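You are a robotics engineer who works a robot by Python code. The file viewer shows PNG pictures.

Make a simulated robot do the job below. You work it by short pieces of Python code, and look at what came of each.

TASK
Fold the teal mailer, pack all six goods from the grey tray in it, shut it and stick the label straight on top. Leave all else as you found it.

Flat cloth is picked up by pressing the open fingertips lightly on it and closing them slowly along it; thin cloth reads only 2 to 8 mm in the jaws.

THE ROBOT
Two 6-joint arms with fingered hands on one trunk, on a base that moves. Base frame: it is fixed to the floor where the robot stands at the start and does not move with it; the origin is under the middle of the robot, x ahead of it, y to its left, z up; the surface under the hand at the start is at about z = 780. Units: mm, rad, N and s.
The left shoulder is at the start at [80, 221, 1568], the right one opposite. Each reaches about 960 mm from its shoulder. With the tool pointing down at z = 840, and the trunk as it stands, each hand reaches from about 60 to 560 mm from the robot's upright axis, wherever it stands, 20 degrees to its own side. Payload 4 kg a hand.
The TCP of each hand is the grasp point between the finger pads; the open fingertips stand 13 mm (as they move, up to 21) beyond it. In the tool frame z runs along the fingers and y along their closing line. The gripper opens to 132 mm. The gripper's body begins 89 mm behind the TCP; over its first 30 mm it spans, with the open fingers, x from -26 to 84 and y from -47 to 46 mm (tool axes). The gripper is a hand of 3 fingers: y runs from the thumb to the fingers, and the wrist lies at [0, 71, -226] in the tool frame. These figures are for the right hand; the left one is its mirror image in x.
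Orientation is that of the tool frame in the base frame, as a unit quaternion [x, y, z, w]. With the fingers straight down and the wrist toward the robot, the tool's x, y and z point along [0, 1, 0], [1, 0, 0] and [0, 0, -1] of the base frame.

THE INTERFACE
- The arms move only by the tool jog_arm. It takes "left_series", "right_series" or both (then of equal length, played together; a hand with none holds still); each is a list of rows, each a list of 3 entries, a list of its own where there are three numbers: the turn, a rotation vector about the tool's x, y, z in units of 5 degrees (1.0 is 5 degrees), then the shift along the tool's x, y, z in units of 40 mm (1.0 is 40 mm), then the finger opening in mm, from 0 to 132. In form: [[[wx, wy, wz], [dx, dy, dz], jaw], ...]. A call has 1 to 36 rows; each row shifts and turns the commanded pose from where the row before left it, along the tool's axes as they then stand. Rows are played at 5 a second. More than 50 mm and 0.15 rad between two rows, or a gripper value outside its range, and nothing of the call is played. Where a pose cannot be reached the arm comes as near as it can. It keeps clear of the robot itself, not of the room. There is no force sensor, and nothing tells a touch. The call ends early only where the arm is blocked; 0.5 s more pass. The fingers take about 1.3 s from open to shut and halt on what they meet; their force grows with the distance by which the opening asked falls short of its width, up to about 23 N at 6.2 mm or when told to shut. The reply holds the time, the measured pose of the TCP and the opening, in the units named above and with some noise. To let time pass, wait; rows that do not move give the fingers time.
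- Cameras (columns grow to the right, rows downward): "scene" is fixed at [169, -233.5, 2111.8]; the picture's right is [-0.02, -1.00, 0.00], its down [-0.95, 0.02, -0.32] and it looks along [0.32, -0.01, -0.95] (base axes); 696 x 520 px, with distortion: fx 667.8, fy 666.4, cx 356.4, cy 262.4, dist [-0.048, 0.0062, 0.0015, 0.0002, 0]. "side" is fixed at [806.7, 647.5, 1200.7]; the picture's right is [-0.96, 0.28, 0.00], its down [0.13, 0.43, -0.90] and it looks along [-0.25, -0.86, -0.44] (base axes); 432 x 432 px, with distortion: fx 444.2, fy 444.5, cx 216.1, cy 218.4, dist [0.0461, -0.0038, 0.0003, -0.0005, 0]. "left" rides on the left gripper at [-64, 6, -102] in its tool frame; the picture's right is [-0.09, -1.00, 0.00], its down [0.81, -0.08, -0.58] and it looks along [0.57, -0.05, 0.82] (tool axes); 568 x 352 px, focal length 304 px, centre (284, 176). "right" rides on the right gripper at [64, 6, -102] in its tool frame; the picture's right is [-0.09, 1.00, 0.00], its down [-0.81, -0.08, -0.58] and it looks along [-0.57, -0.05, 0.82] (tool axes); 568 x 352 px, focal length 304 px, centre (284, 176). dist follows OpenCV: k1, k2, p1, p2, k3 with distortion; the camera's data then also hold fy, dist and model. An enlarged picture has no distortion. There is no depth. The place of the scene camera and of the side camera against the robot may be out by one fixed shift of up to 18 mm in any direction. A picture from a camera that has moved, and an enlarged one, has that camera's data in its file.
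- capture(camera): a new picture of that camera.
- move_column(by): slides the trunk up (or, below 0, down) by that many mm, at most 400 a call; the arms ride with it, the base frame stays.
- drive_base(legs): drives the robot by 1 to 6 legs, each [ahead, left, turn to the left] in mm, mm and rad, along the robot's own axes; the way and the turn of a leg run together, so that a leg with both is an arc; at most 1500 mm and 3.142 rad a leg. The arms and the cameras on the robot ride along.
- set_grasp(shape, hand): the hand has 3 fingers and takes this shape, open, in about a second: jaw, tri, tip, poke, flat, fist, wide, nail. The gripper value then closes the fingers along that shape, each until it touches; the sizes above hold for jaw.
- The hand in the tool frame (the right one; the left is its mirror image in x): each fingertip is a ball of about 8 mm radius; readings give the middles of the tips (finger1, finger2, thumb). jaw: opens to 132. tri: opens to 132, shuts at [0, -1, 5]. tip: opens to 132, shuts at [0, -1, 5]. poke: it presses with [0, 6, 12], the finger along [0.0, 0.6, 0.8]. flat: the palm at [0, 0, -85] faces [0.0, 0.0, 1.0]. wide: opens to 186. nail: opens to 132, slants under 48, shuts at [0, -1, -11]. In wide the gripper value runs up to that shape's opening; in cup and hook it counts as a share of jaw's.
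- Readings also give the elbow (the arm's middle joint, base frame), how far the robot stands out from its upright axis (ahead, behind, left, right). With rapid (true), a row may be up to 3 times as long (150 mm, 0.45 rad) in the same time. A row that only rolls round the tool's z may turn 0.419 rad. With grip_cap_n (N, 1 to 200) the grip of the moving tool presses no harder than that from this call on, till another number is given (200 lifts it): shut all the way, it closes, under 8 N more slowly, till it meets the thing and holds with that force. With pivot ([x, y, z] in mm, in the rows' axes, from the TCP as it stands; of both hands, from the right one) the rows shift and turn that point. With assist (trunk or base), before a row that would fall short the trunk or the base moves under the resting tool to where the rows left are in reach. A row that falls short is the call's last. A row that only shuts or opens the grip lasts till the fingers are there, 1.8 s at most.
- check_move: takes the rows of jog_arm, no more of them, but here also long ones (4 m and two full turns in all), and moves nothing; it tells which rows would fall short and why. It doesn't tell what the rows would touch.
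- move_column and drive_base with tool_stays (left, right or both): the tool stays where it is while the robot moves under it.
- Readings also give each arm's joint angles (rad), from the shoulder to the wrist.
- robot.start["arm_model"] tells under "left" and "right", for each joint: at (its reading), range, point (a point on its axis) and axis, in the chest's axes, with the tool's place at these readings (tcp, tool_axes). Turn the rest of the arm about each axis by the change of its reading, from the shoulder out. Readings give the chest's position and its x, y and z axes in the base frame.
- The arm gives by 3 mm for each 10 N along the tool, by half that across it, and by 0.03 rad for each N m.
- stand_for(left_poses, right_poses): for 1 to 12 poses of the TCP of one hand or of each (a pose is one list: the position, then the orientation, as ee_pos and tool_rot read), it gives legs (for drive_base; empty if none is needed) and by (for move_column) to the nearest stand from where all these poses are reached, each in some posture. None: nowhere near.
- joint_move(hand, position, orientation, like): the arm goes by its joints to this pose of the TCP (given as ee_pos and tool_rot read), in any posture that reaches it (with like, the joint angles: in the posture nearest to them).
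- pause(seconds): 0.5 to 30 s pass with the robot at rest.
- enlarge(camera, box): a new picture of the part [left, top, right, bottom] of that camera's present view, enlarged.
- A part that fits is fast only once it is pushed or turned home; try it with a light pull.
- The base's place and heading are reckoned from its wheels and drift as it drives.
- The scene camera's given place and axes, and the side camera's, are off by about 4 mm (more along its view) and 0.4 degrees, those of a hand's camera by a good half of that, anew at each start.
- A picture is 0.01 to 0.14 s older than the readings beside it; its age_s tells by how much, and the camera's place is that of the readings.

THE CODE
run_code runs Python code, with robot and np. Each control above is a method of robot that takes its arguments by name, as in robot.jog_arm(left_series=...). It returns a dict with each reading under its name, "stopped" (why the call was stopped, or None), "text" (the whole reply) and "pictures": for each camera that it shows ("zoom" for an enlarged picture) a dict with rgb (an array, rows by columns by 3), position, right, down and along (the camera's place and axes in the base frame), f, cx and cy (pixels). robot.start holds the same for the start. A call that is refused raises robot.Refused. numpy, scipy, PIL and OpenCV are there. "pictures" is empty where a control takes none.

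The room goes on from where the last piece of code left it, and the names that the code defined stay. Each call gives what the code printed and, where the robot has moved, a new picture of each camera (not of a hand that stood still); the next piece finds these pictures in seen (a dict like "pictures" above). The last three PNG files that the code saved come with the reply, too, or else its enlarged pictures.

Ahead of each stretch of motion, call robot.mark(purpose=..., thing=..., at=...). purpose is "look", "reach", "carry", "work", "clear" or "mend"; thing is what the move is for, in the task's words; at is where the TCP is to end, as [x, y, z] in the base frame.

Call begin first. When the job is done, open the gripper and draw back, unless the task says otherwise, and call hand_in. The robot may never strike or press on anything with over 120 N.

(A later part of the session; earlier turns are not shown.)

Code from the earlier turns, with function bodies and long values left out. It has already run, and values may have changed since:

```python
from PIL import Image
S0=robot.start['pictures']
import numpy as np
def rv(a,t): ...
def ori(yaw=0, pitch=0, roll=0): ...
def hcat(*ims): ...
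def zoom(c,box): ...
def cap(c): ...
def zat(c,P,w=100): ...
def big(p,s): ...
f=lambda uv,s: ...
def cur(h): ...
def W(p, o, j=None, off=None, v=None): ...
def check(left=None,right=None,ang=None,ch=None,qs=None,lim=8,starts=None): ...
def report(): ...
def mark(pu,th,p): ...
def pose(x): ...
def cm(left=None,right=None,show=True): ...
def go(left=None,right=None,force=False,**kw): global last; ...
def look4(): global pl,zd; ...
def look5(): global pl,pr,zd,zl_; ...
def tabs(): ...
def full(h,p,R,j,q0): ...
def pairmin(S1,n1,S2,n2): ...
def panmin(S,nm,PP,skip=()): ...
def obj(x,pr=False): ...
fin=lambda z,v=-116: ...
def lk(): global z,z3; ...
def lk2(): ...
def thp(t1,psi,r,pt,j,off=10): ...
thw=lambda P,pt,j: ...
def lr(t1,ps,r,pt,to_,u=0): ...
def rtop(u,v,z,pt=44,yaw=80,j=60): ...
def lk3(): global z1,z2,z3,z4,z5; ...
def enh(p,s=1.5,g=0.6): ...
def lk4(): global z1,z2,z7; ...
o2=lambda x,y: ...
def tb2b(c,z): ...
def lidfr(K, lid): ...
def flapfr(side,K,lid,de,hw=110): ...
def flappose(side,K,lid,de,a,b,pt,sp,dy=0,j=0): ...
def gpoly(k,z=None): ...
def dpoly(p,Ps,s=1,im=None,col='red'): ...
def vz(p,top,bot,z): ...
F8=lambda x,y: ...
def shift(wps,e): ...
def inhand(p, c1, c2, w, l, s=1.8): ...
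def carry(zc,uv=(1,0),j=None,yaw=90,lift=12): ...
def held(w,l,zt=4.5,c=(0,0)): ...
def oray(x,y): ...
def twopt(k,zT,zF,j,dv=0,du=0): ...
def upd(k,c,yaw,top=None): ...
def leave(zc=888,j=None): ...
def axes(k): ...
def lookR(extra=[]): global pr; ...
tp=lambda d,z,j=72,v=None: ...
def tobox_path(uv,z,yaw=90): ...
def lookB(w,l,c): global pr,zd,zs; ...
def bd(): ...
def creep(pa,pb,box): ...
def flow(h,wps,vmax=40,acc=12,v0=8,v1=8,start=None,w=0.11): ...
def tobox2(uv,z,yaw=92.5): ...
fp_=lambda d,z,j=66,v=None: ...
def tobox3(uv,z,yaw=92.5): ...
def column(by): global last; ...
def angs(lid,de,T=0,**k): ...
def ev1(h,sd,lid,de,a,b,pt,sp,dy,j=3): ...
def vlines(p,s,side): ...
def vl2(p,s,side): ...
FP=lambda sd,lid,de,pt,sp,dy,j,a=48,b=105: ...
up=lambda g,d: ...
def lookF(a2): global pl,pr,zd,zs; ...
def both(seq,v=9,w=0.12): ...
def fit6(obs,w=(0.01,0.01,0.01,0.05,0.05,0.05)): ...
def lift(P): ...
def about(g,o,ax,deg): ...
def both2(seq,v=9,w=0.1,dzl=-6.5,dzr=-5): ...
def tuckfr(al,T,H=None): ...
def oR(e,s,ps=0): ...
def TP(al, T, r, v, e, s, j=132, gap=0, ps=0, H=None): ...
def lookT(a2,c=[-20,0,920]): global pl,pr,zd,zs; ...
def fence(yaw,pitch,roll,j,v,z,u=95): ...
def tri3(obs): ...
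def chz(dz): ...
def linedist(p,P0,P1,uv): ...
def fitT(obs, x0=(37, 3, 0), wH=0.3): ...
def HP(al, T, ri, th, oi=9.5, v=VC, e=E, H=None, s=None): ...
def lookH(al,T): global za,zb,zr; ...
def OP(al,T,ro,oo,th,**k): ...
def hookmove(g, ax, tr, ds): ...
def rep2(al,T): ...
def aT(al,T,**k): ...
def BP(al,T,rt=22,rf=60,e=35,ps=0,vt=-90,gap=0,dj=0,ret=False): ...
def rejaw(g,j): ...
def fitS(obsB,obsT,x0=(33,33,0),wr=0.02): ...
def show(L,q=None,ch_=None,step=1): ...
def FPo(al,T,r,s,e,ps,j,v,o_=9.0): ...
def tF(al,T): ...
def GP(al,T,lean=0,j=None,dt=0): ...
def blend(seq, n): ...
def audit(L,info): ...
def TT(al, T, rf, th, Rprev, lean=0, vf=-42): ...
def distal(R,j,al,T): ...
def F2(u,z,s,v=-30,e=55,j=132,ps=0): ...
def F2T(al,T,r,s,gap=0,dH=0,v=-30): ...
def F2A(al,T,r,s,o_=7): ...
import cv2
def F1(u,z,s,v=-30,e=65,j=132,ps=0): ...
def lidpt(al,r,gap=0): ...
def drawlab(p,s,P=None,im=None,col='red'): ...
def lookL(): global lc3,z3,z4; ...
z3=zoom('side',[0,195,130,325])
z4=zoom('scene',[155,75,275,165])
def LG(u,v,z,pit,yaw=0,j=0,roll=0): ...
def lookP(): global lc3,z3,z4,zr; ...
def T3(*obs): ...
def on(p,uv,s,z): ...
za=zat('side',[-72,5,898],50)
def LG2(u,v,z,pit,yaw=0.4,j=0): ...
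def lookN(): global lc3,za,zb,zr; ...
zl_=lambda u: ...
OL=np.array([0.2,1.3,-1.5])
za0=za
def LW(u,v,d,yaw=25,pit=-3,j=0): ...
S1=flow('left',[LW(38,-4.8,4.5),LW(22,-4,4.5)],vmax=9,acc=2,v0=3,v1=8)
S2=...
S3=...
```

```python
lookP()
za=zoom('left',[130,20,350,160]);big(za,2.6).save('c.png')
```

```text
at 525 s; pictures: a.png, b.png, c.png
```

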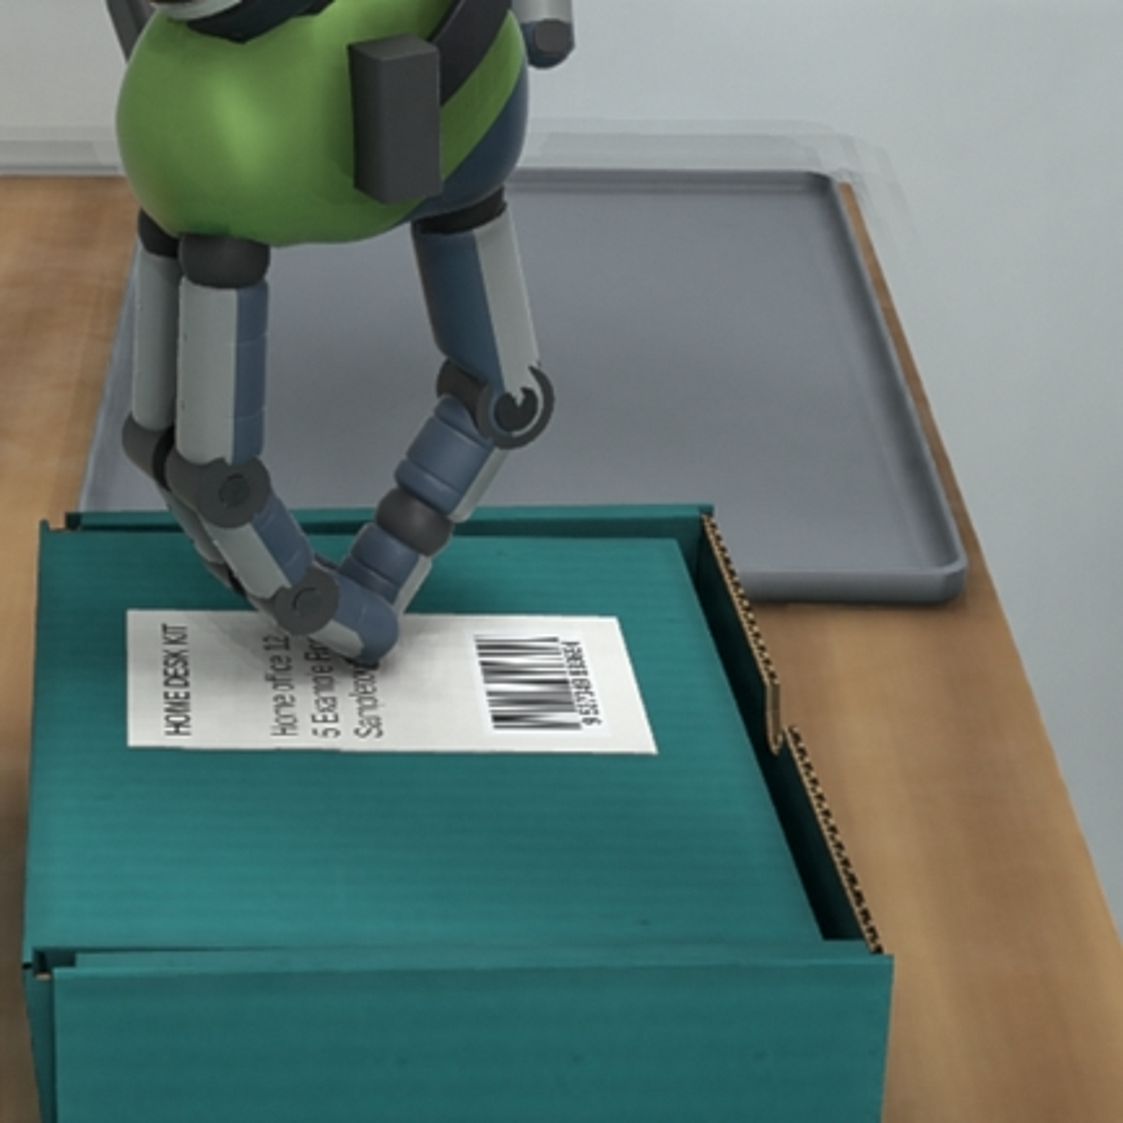

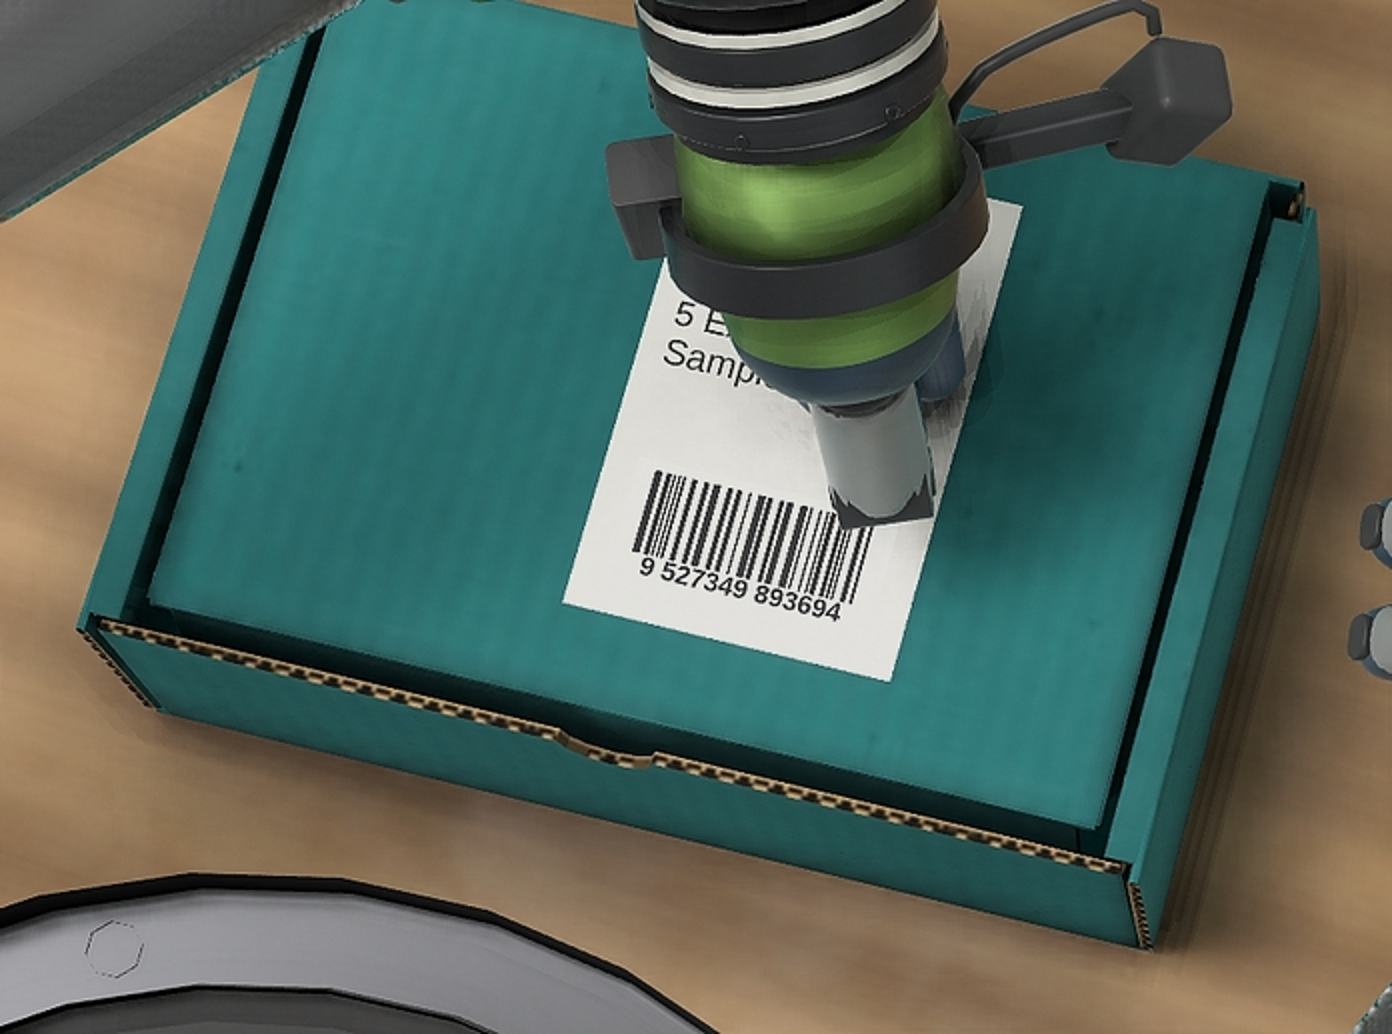

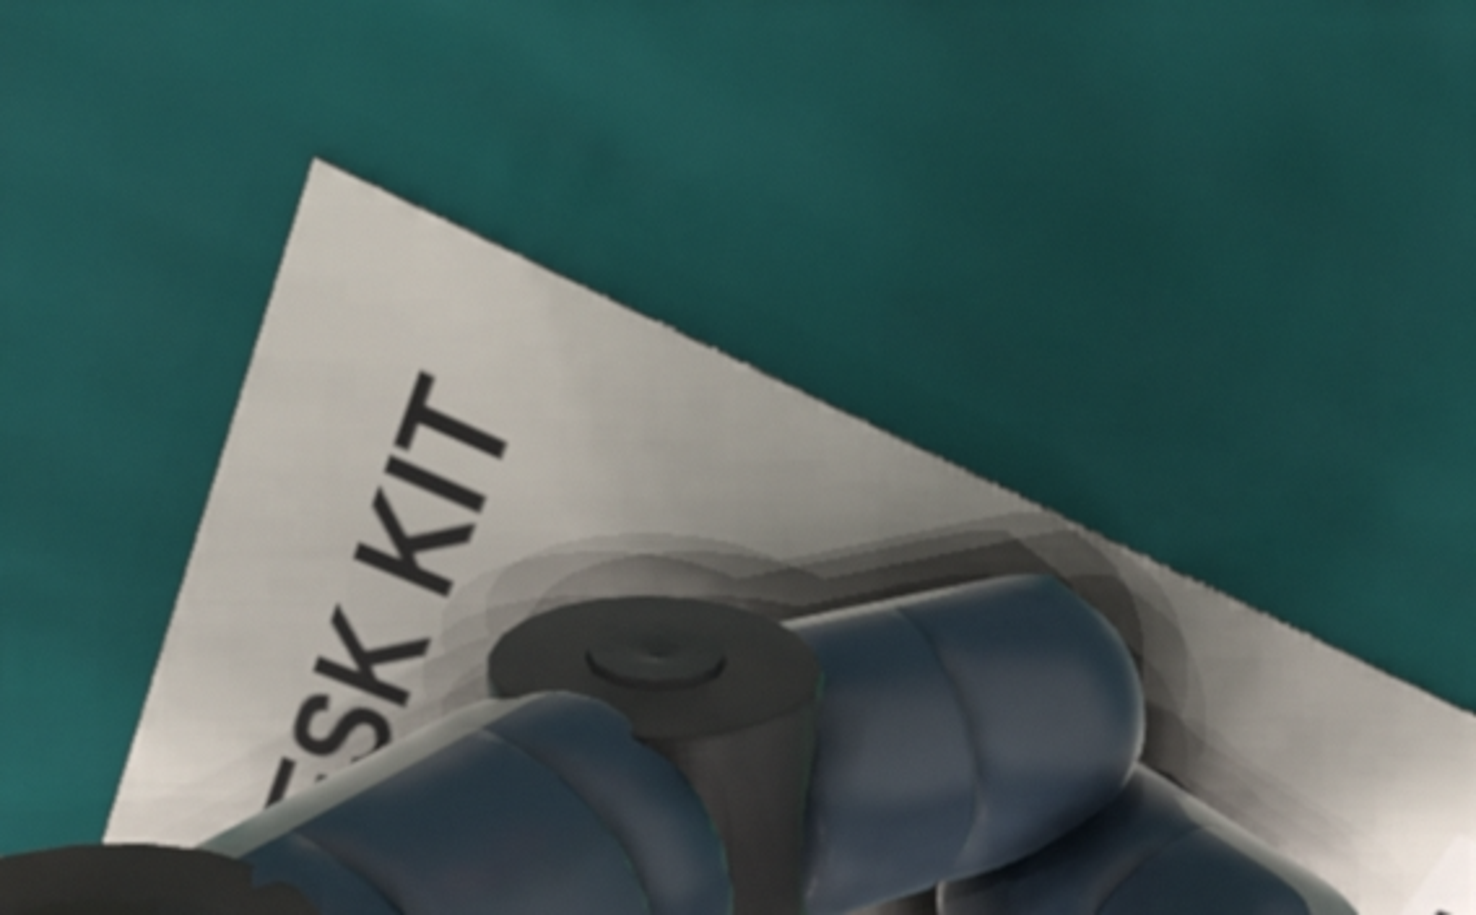

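```python
Q={}
for k,(a,b) in {'NL':((562,602),(658,754)),'NR':((891,682),(616,617)),'FR':((1022,206),(127,610)),'lidFR':((1100,829),(678,539))}.items():
    Q[k],r=T3((z4,f(a,2)),(z3,f(b,2.6)));print(k,Q[k].round(1),r.round(1))
d=Q['FR']-Q['NR'];yw=np.degrees(np.arctan2(d[1],d[0]));c=(Q['FR']+Q['NL'])/2
Rz=rv([0,0,1],np.radians(yw));o=c-Rz@[8.5,-19.8,0];print(yw,o)
B=pose([o[0],o[1],yw]);report()
S3=flow('left',[LW(19,-37,-7),LW(32,-37,-11),LW(44.5,-37,-6),LW(45,-37,4.5)],vmax=11,acc=3,v0=4,v1=3)
S3+=[S3[-1]]*2
S4=flow('left',[LW(45,-37,-12,25,0),LW(40,-5,-50,26,16,25),LW(10,90,-90,28,38,70),LW(-20,185,-110,28,52,110)],vmax=38,acc=8,v0=5,v1=8,start=S3[-1],w=0.12)
check(S3+S4,None,ang=aT(-1.8,85),lim=3);cm(S3+S4,None)
print(cur('left')[0],S3[0][0],S3[1][0])
```

```text
NL [-17.6  16.4 856.9] [ 0.2 -0.4  0.4  0.1]
NR [-14.9 -60.1 857. ] [ 0.3 -0.6  0.6  0.2]
FR [ 99.2 -55.7 860.4] [ 0.2 -0.6  0.6  0.2]
lidFR [ -34.3 -114.4  855.3] [ 0.1 -0.2  0.2  0. ]
2.219900906083809 [ 3.15510681e+01 -1.70482040e-01  8.58657180e+02]
left p [ 16.5 -38.8 872.5] err [-1.9 -3.2  4.9] rot err [-0.1  0.3 -0.4] w 0.2 tips [[22.9, -50.0, 868.5], [13.0, -27.6, 869.1], [13.3, -41.0, 870.8]]
right p [ -15.  -238.2  935.8] err [ 1.1 -1.3 -0.6] rot err [ 0.1 -0.3  0.1] w 132.0 tips [[-37.6, -172.9, 964.0], [-14.3, -170.3, 965.9], [-3.1, -301.2, 897.7]]
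t 524.9 stopped None chest z 1513.8
rows 22 margins {'left': (np.float64(0.17), 'j6', 15), 'right': (np.float64(0.42), 'j6', 21)} max dq {'left': np.float64(0.14), 'right': np.float64(0.01)}
   left/f1tip/lid (-5.7, 6); left/f2tip/lid (-5.3, 8); left/thtip/lid (-4.1, 8); hands ((76.8), 'cam', 'f2tip', 0); left/f1d/lid (0.1, 6); left/f2d/lid (0.4, 6)
check_move: every row is in reach
[ 18.41784951 -35.67219413 867.59236196] [ 18.35654169 -35.89870474 872.2891873 ] [ 18.35295869 -36.10249168 877.90312099]
at 525 s; pictures: scene, side
```

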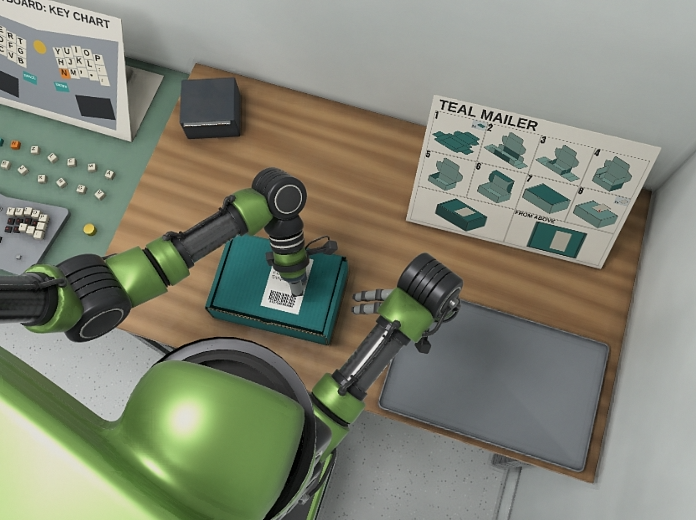

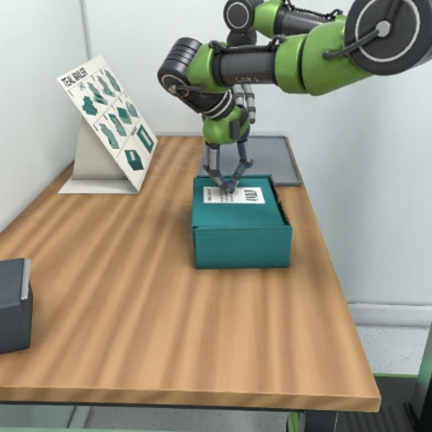

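```python
def dab(a,b,st):
    a=np.array(a,float);b=np.array(b,float);L=np.linalg.norm(b-a);m=(a+b)/2
    out=flow('left',[LW(*(a+(b-a)*0.02),-7),LW(*m,-10-L*0.05),LW(*(b-(b-a)*0.02),-6),LW(*b,4.5)],vmax=20,acc=4,v0=4.5,v1=3,start=st)
    return out+[out[-1]]*2
D1=dab((19,-37),(46,-36),cur('left'));D2=dab((46,-36),(-30,-35),D1[-1]);D3=dab((-30,-35),(-30,-4.5),D2[-1])
S4=flow('left',[LW(-30,-4,-12,25,0),LW(-32,25,-50,26,18,25),LW(-30,110,-90,28,40,70),LW(-25,195,-110,28,52,110)],vmax=38,acc=8,v0=5,v1=8,start=D3[-1],w=0.12)
print([len(x) for x in(D1,D2,D3,S4)])
check(D1+D2+D3+S4,None,ang=aT(-1.8,85),lim=3)
if cm(D1+D2+D3,None):
    mark('work','label',D3[-1][0])
    go(D1+D2+D3,None)
    big(zat('side',[5,-20,865],120),2.4).save('a.png')
```

```text
[9, 11, 9, 13]
rows 42 margins {'left': (np.float64(0.16), 'j6', 23), 'right': (np.float64(0.42), 'j6', 41)} max dq {'left': np.float64(0.12), 'right': np.float64(0.01)}
   left/f1tip/lid (-5.7, 6); left/f2tip/lid (-5.3, 8); left/thtip/lid (-4.1, 8); hands ((52.9), 'cam', 'f2tip', 17); left/f1d/lid (0.1, 6); left/f2d/lid (0.4, 6)
check_move: every row is in reach
left p [-32.   -3.1 869.6] err [-1.3  0.5  4.6] rot err [-0.1  0.3 -0. ] w 0.2 tips [[-25.1, -14.0, 865.6], [-35.9, 8.3, 865.2], [-35.1, -5.4, 867.9]]
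right p [ -15.1 -237.8  936.2] err [ 1.  -0.9 -0.2] rot err [ 0.1 -0.3  0.1] w 132.0 tips [[-37.7, -172.5, 964.4], [-14.4, -169.9, 966.3], [-3.2, -300.8, 898.1]]
t 530.7 stopped None chest z 1513.9
at 531 s; pictures: scene, left, side, a.png
```

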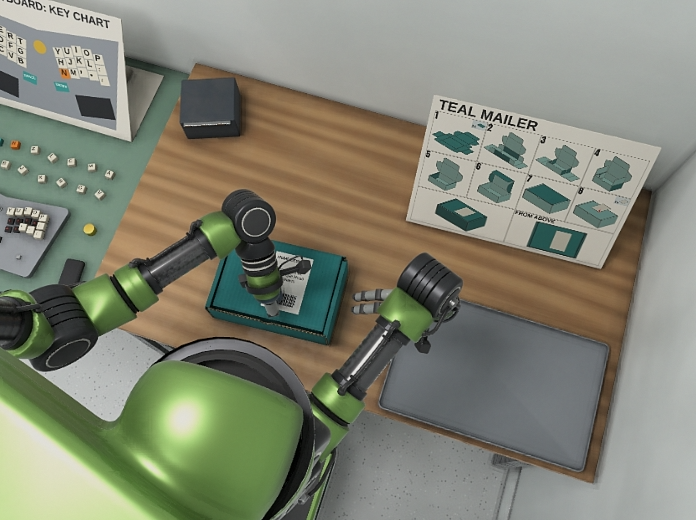

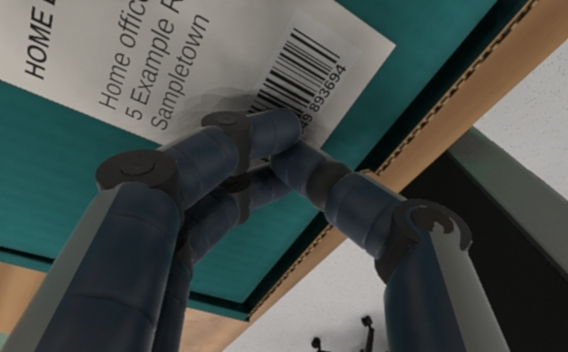

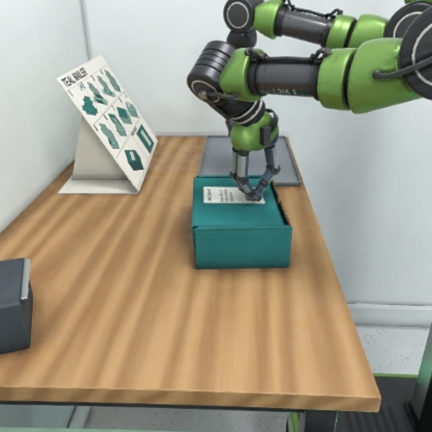

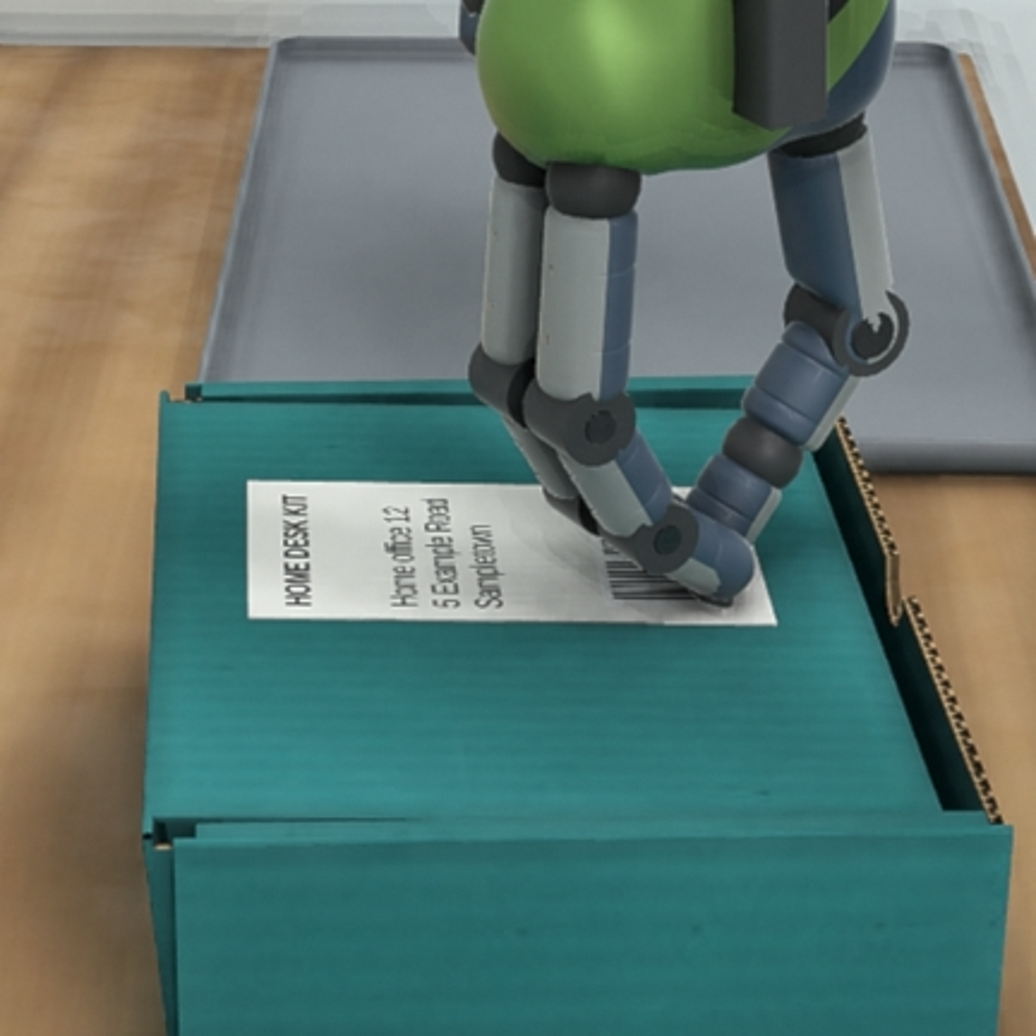

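```python
mark('clear','label',S4[-1][0])
go(S4,None)
z3=zat('side',[0,0,845],140);z4=zat('scene',[0,-10,850],180)
big(z3,2.6).save('a.png');big(z4,2).save('b.png')
hcat(big(S0['scene'],1.3),big(cap('scene'),1.3)).save('c.png')
```

```text
left p [-28.5 192.9 978.6] err [ 0.2 -1.4  1.8] rot err [-0.1  0.3 -0.3] w 110.1 tips [[15.2, 202.6, 1023.5], [3.6, 222.7, 1024.3], [-60.3, 176.5, 925.7]]
right p [ -14.7 -238.   936.2] err [ 1.4 -1.  -0.2] rot err [ 0.1 -0.3  0.1] w 132.0 tips [[-37.3, -172.6, 964.4], [-14.0, -170.0, 966.3], [-2.9, -300.9, 898.1]]
t 533.8 stopped None chest z 1512.6
at 534 s; pictures: scene, left, side, a.png, b.png, c.png
```

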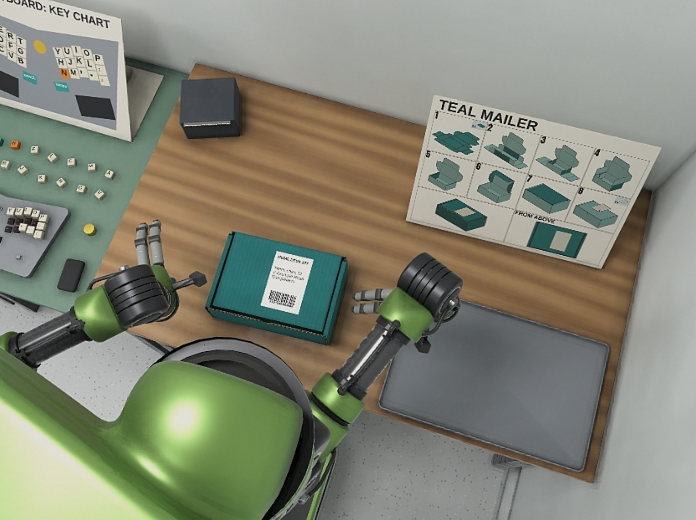

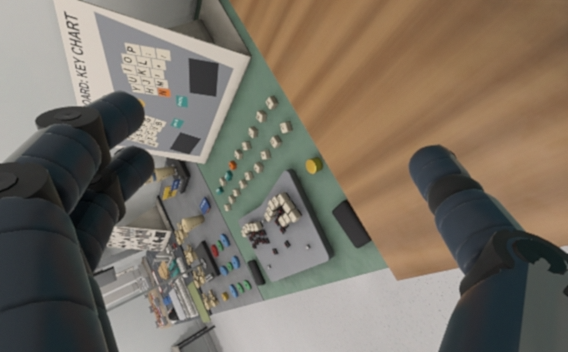

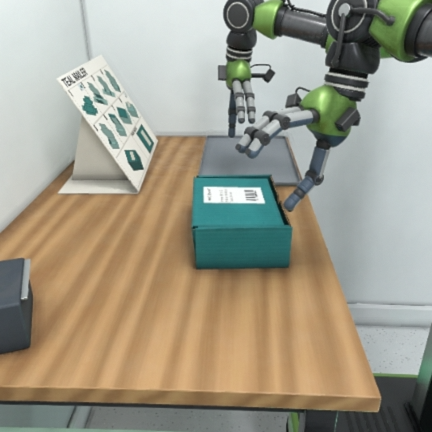

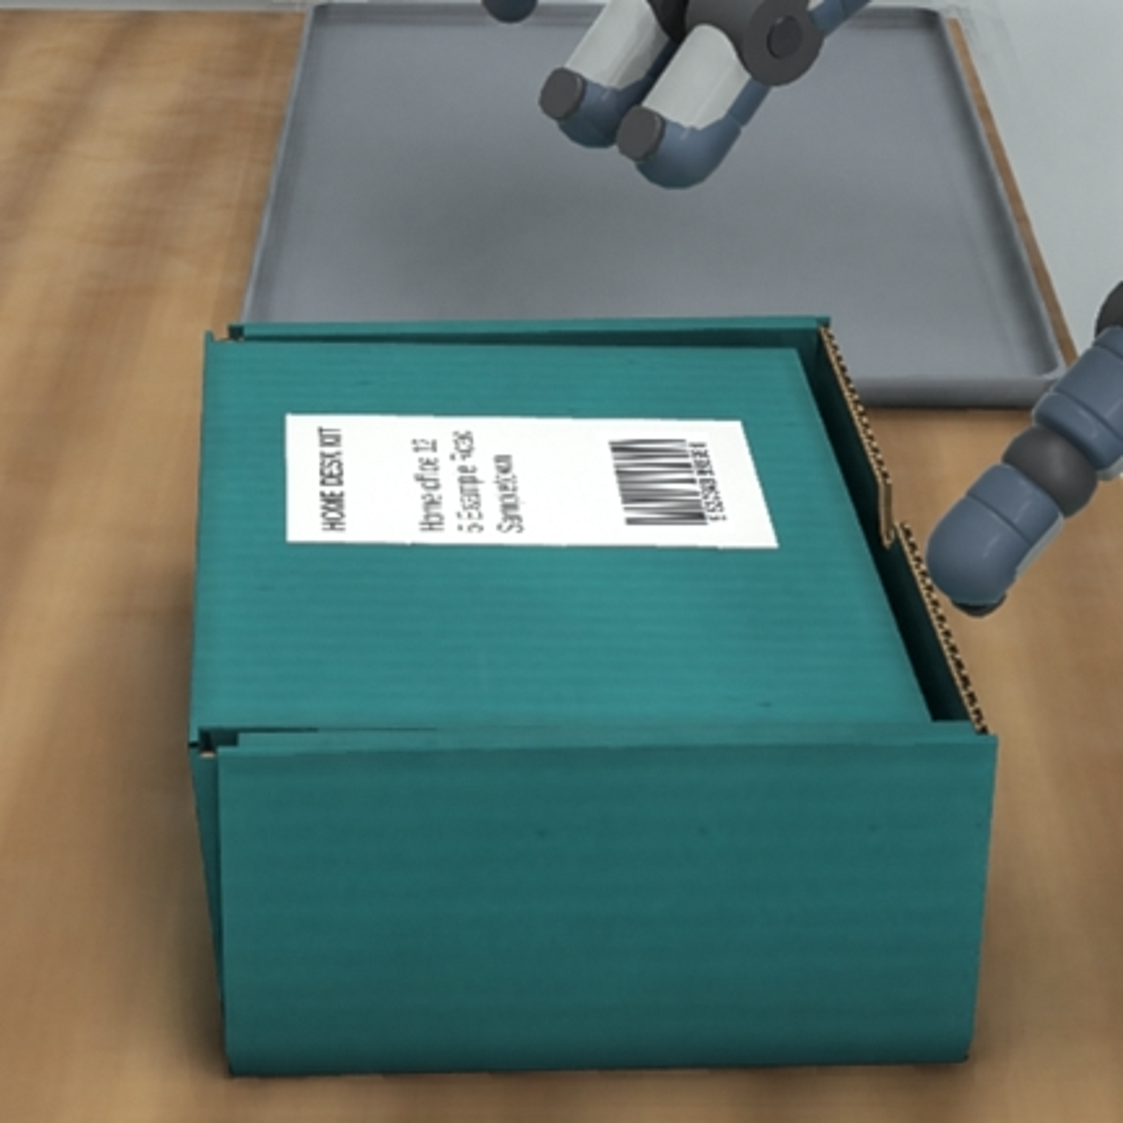

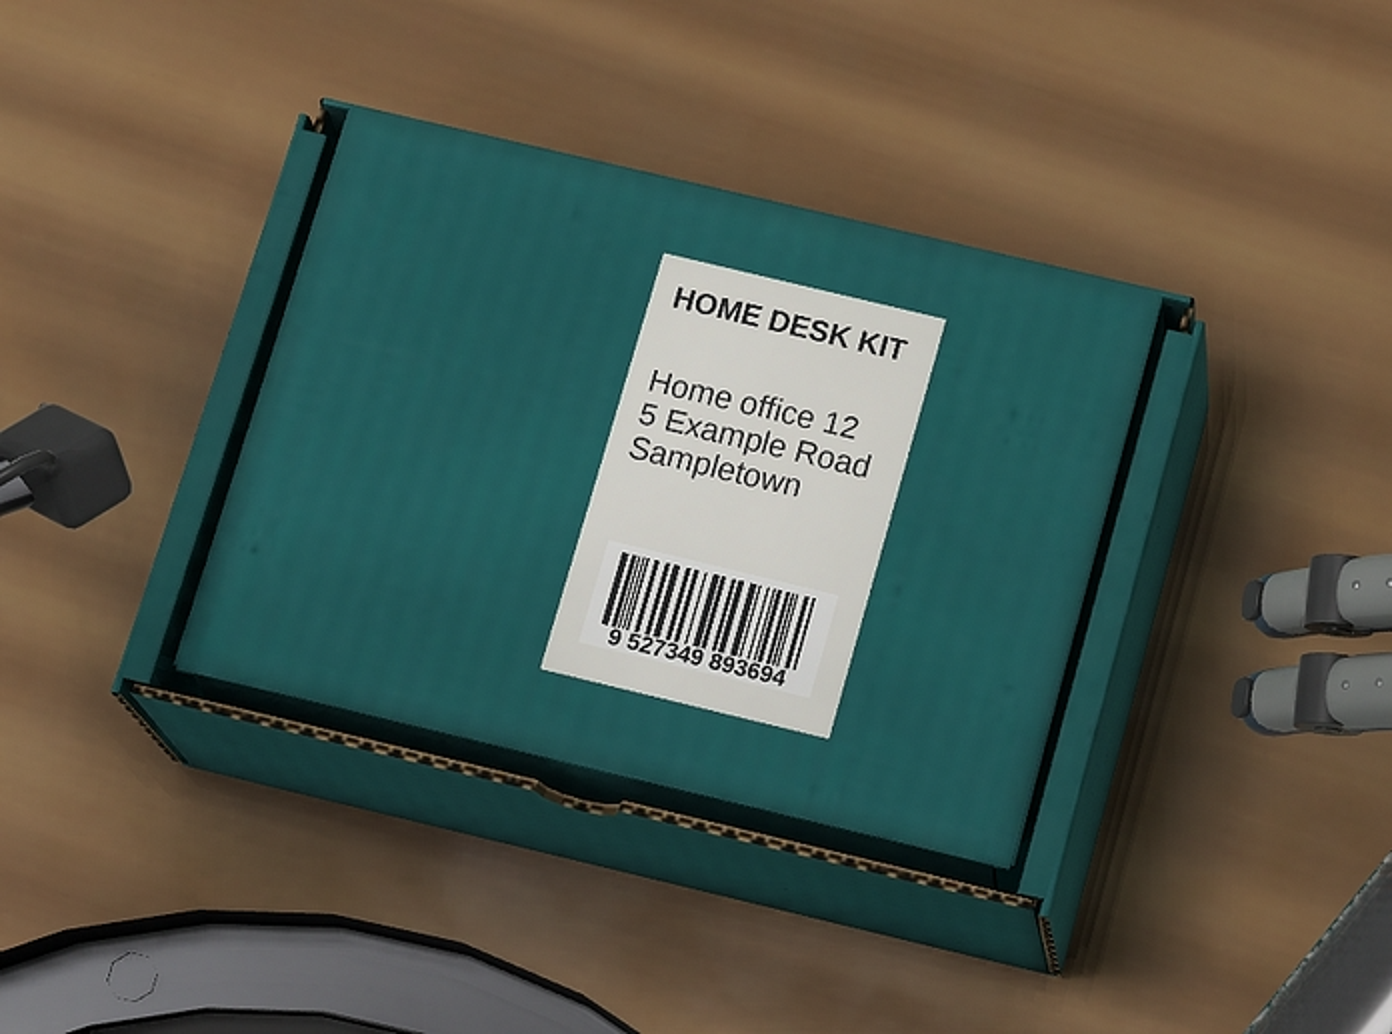

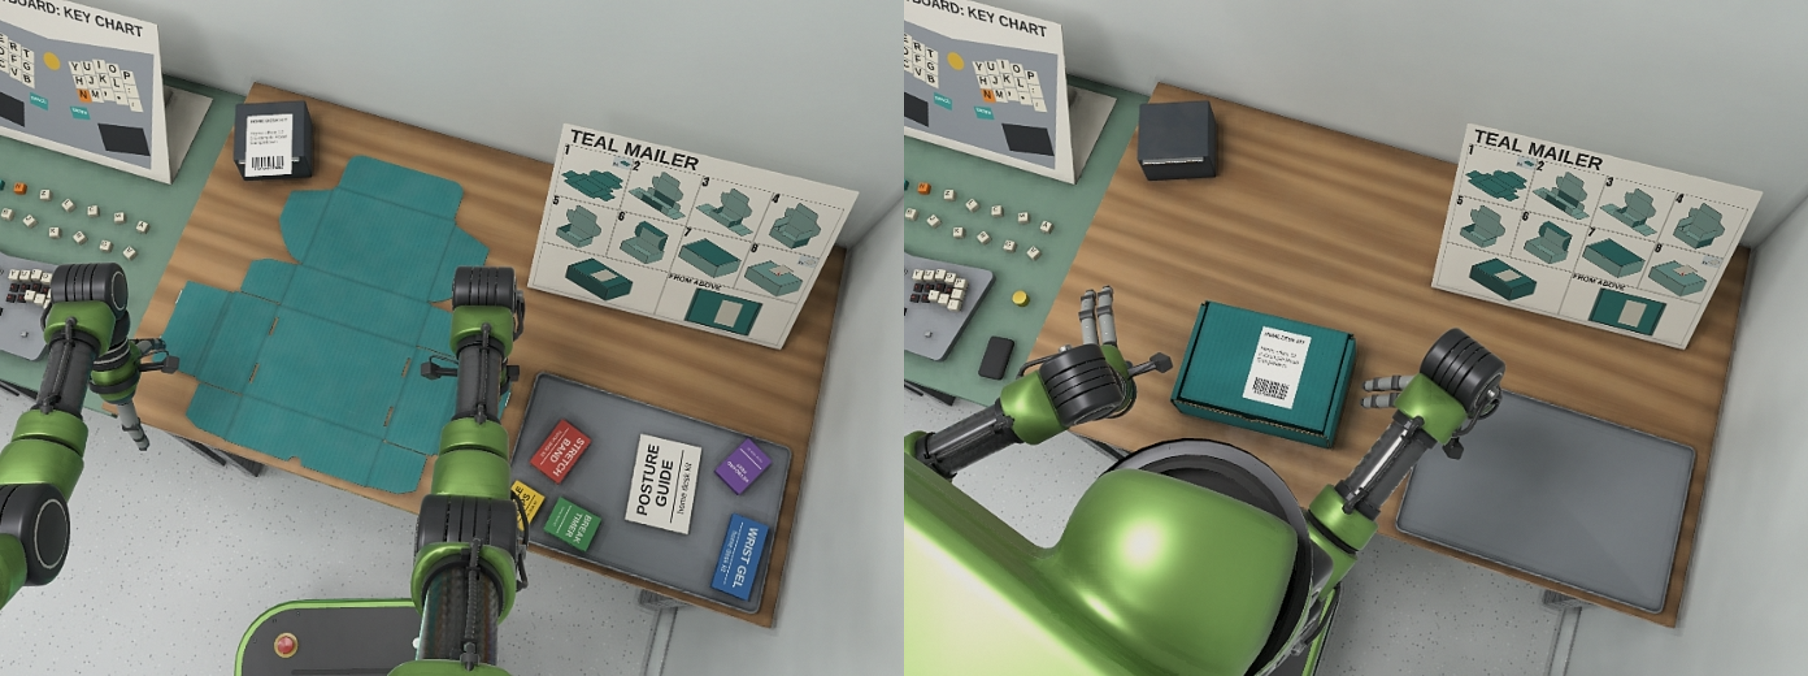

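```python
lab=[on(z4,uv,2,z) for uv,z in(((664,253),860),((946,319),860),((830,739),857),((541,668),857))]
lid=[on(z4,uv,2,z) for uv,z in(((348,108),860.5),((1166,297),860.5),((1011,867),855.5),((174,666),855.5))]
def yawq(P):
    a=[np.degrees(np.arctan2(*(P[0]-P[3])[[1,0]])),np.degrees(np.arctan2(*(P[1]-P[2])[[1,0]])),np.degrees(np.arctan2(*(P[0]-P[1])[[1,0]]))-90,np.degrees(np.arctan2(*(P[3]-P[2])[[1,0]]))-90];return np.round(a,2),np.mean(a)
print(yawq(lab),yawq(lid),(np.mean(lab,0)-np.mean(lid,0)).round(1))
a0,b0=z3,z4
r=robot.pause(seconds=4)
a1=zat('side',[0,0,845],140);b1=zat('scene',[0,-10,850],180)
def df(x,y):
    g=lambda p:cv2.GaussianBlur(p['rgb'].astype(np.float32),(0,0),1.2);X,Y=g(x),g(y);Y*=X.mean()/Y.mean();return np.abs(X-Y).max(2)
print(np.percentile(df(a0,a1),[50,99,99.9]),np.percentile(df(b0,b1),[50,99,99.9]))
hcat(big(a1,1.8),big(b1,1.5)).save('a.png')
```

```text
(array([-0.14, -0.05, -0.25, -0.47]), np.float64(-0.2273068967671404)) (array([ 0.1 , -0.54, -0.15, -0.09]), np.float64(-0.16938846459730053)) [  0.9 -19.1   0.5]
[ 0.55706406 35.94649021 73.73875118] [ 0.51620197  3.84995522 14.34738946]
at 538 s; pictures: scene, side, a.png
```

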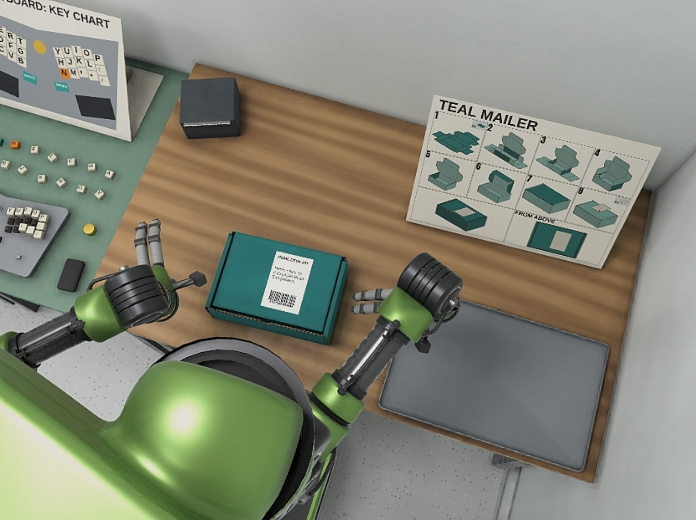

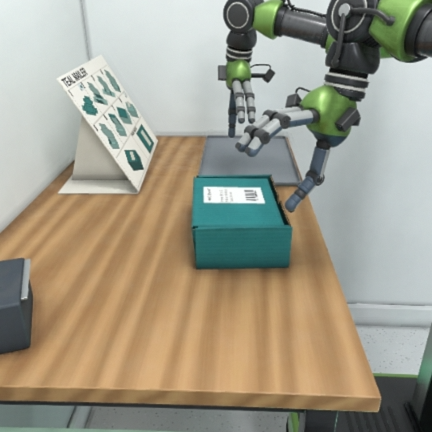

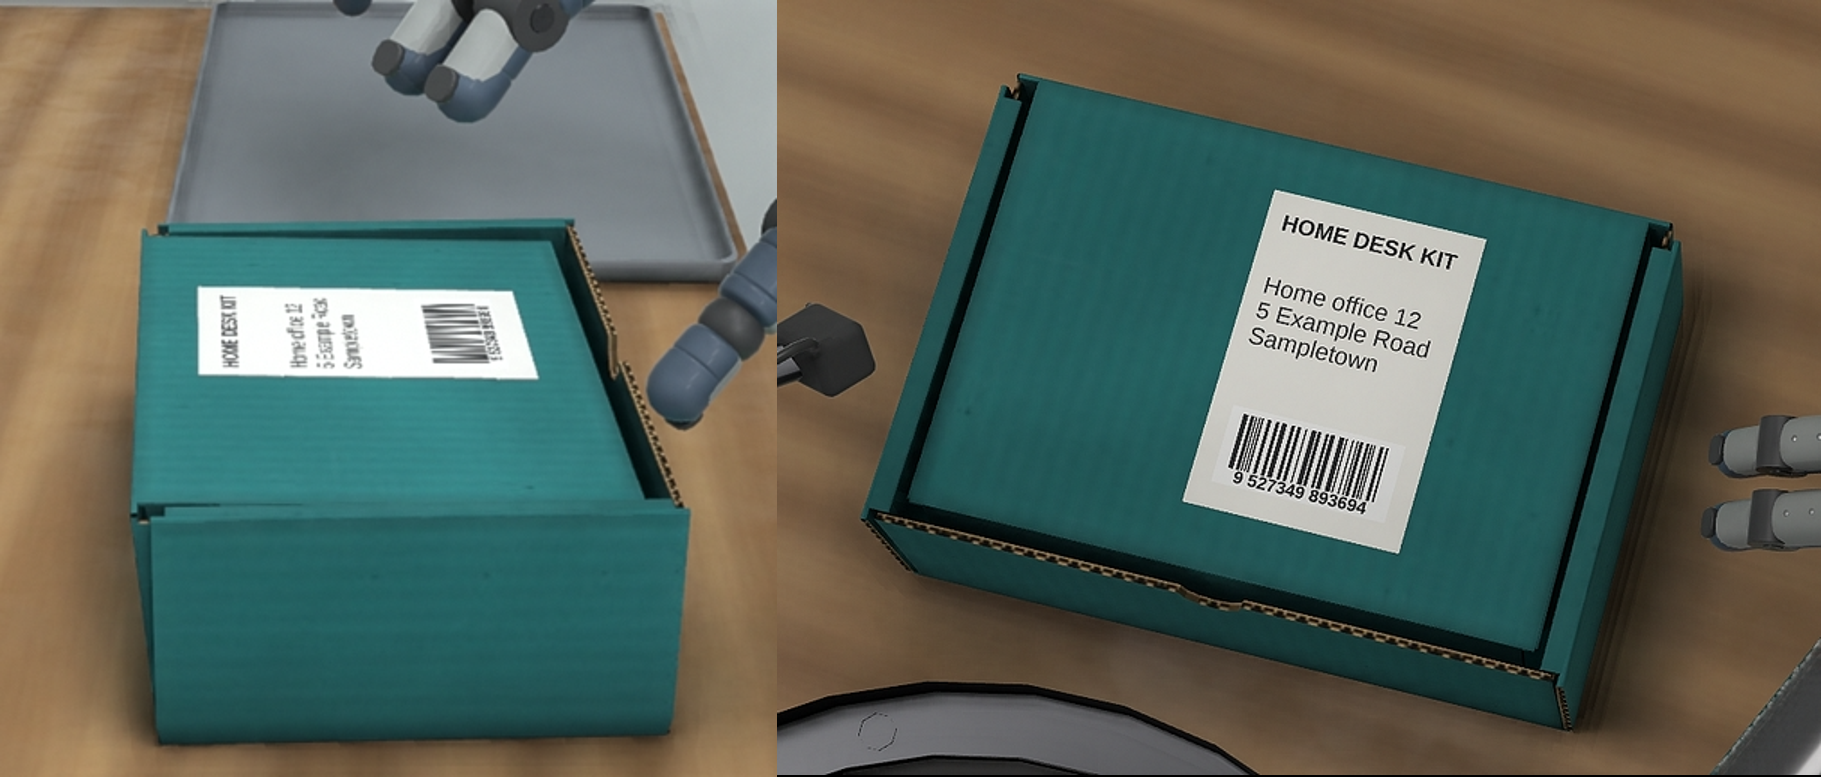

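Request:
hand_in()

```text
Handed in.
```

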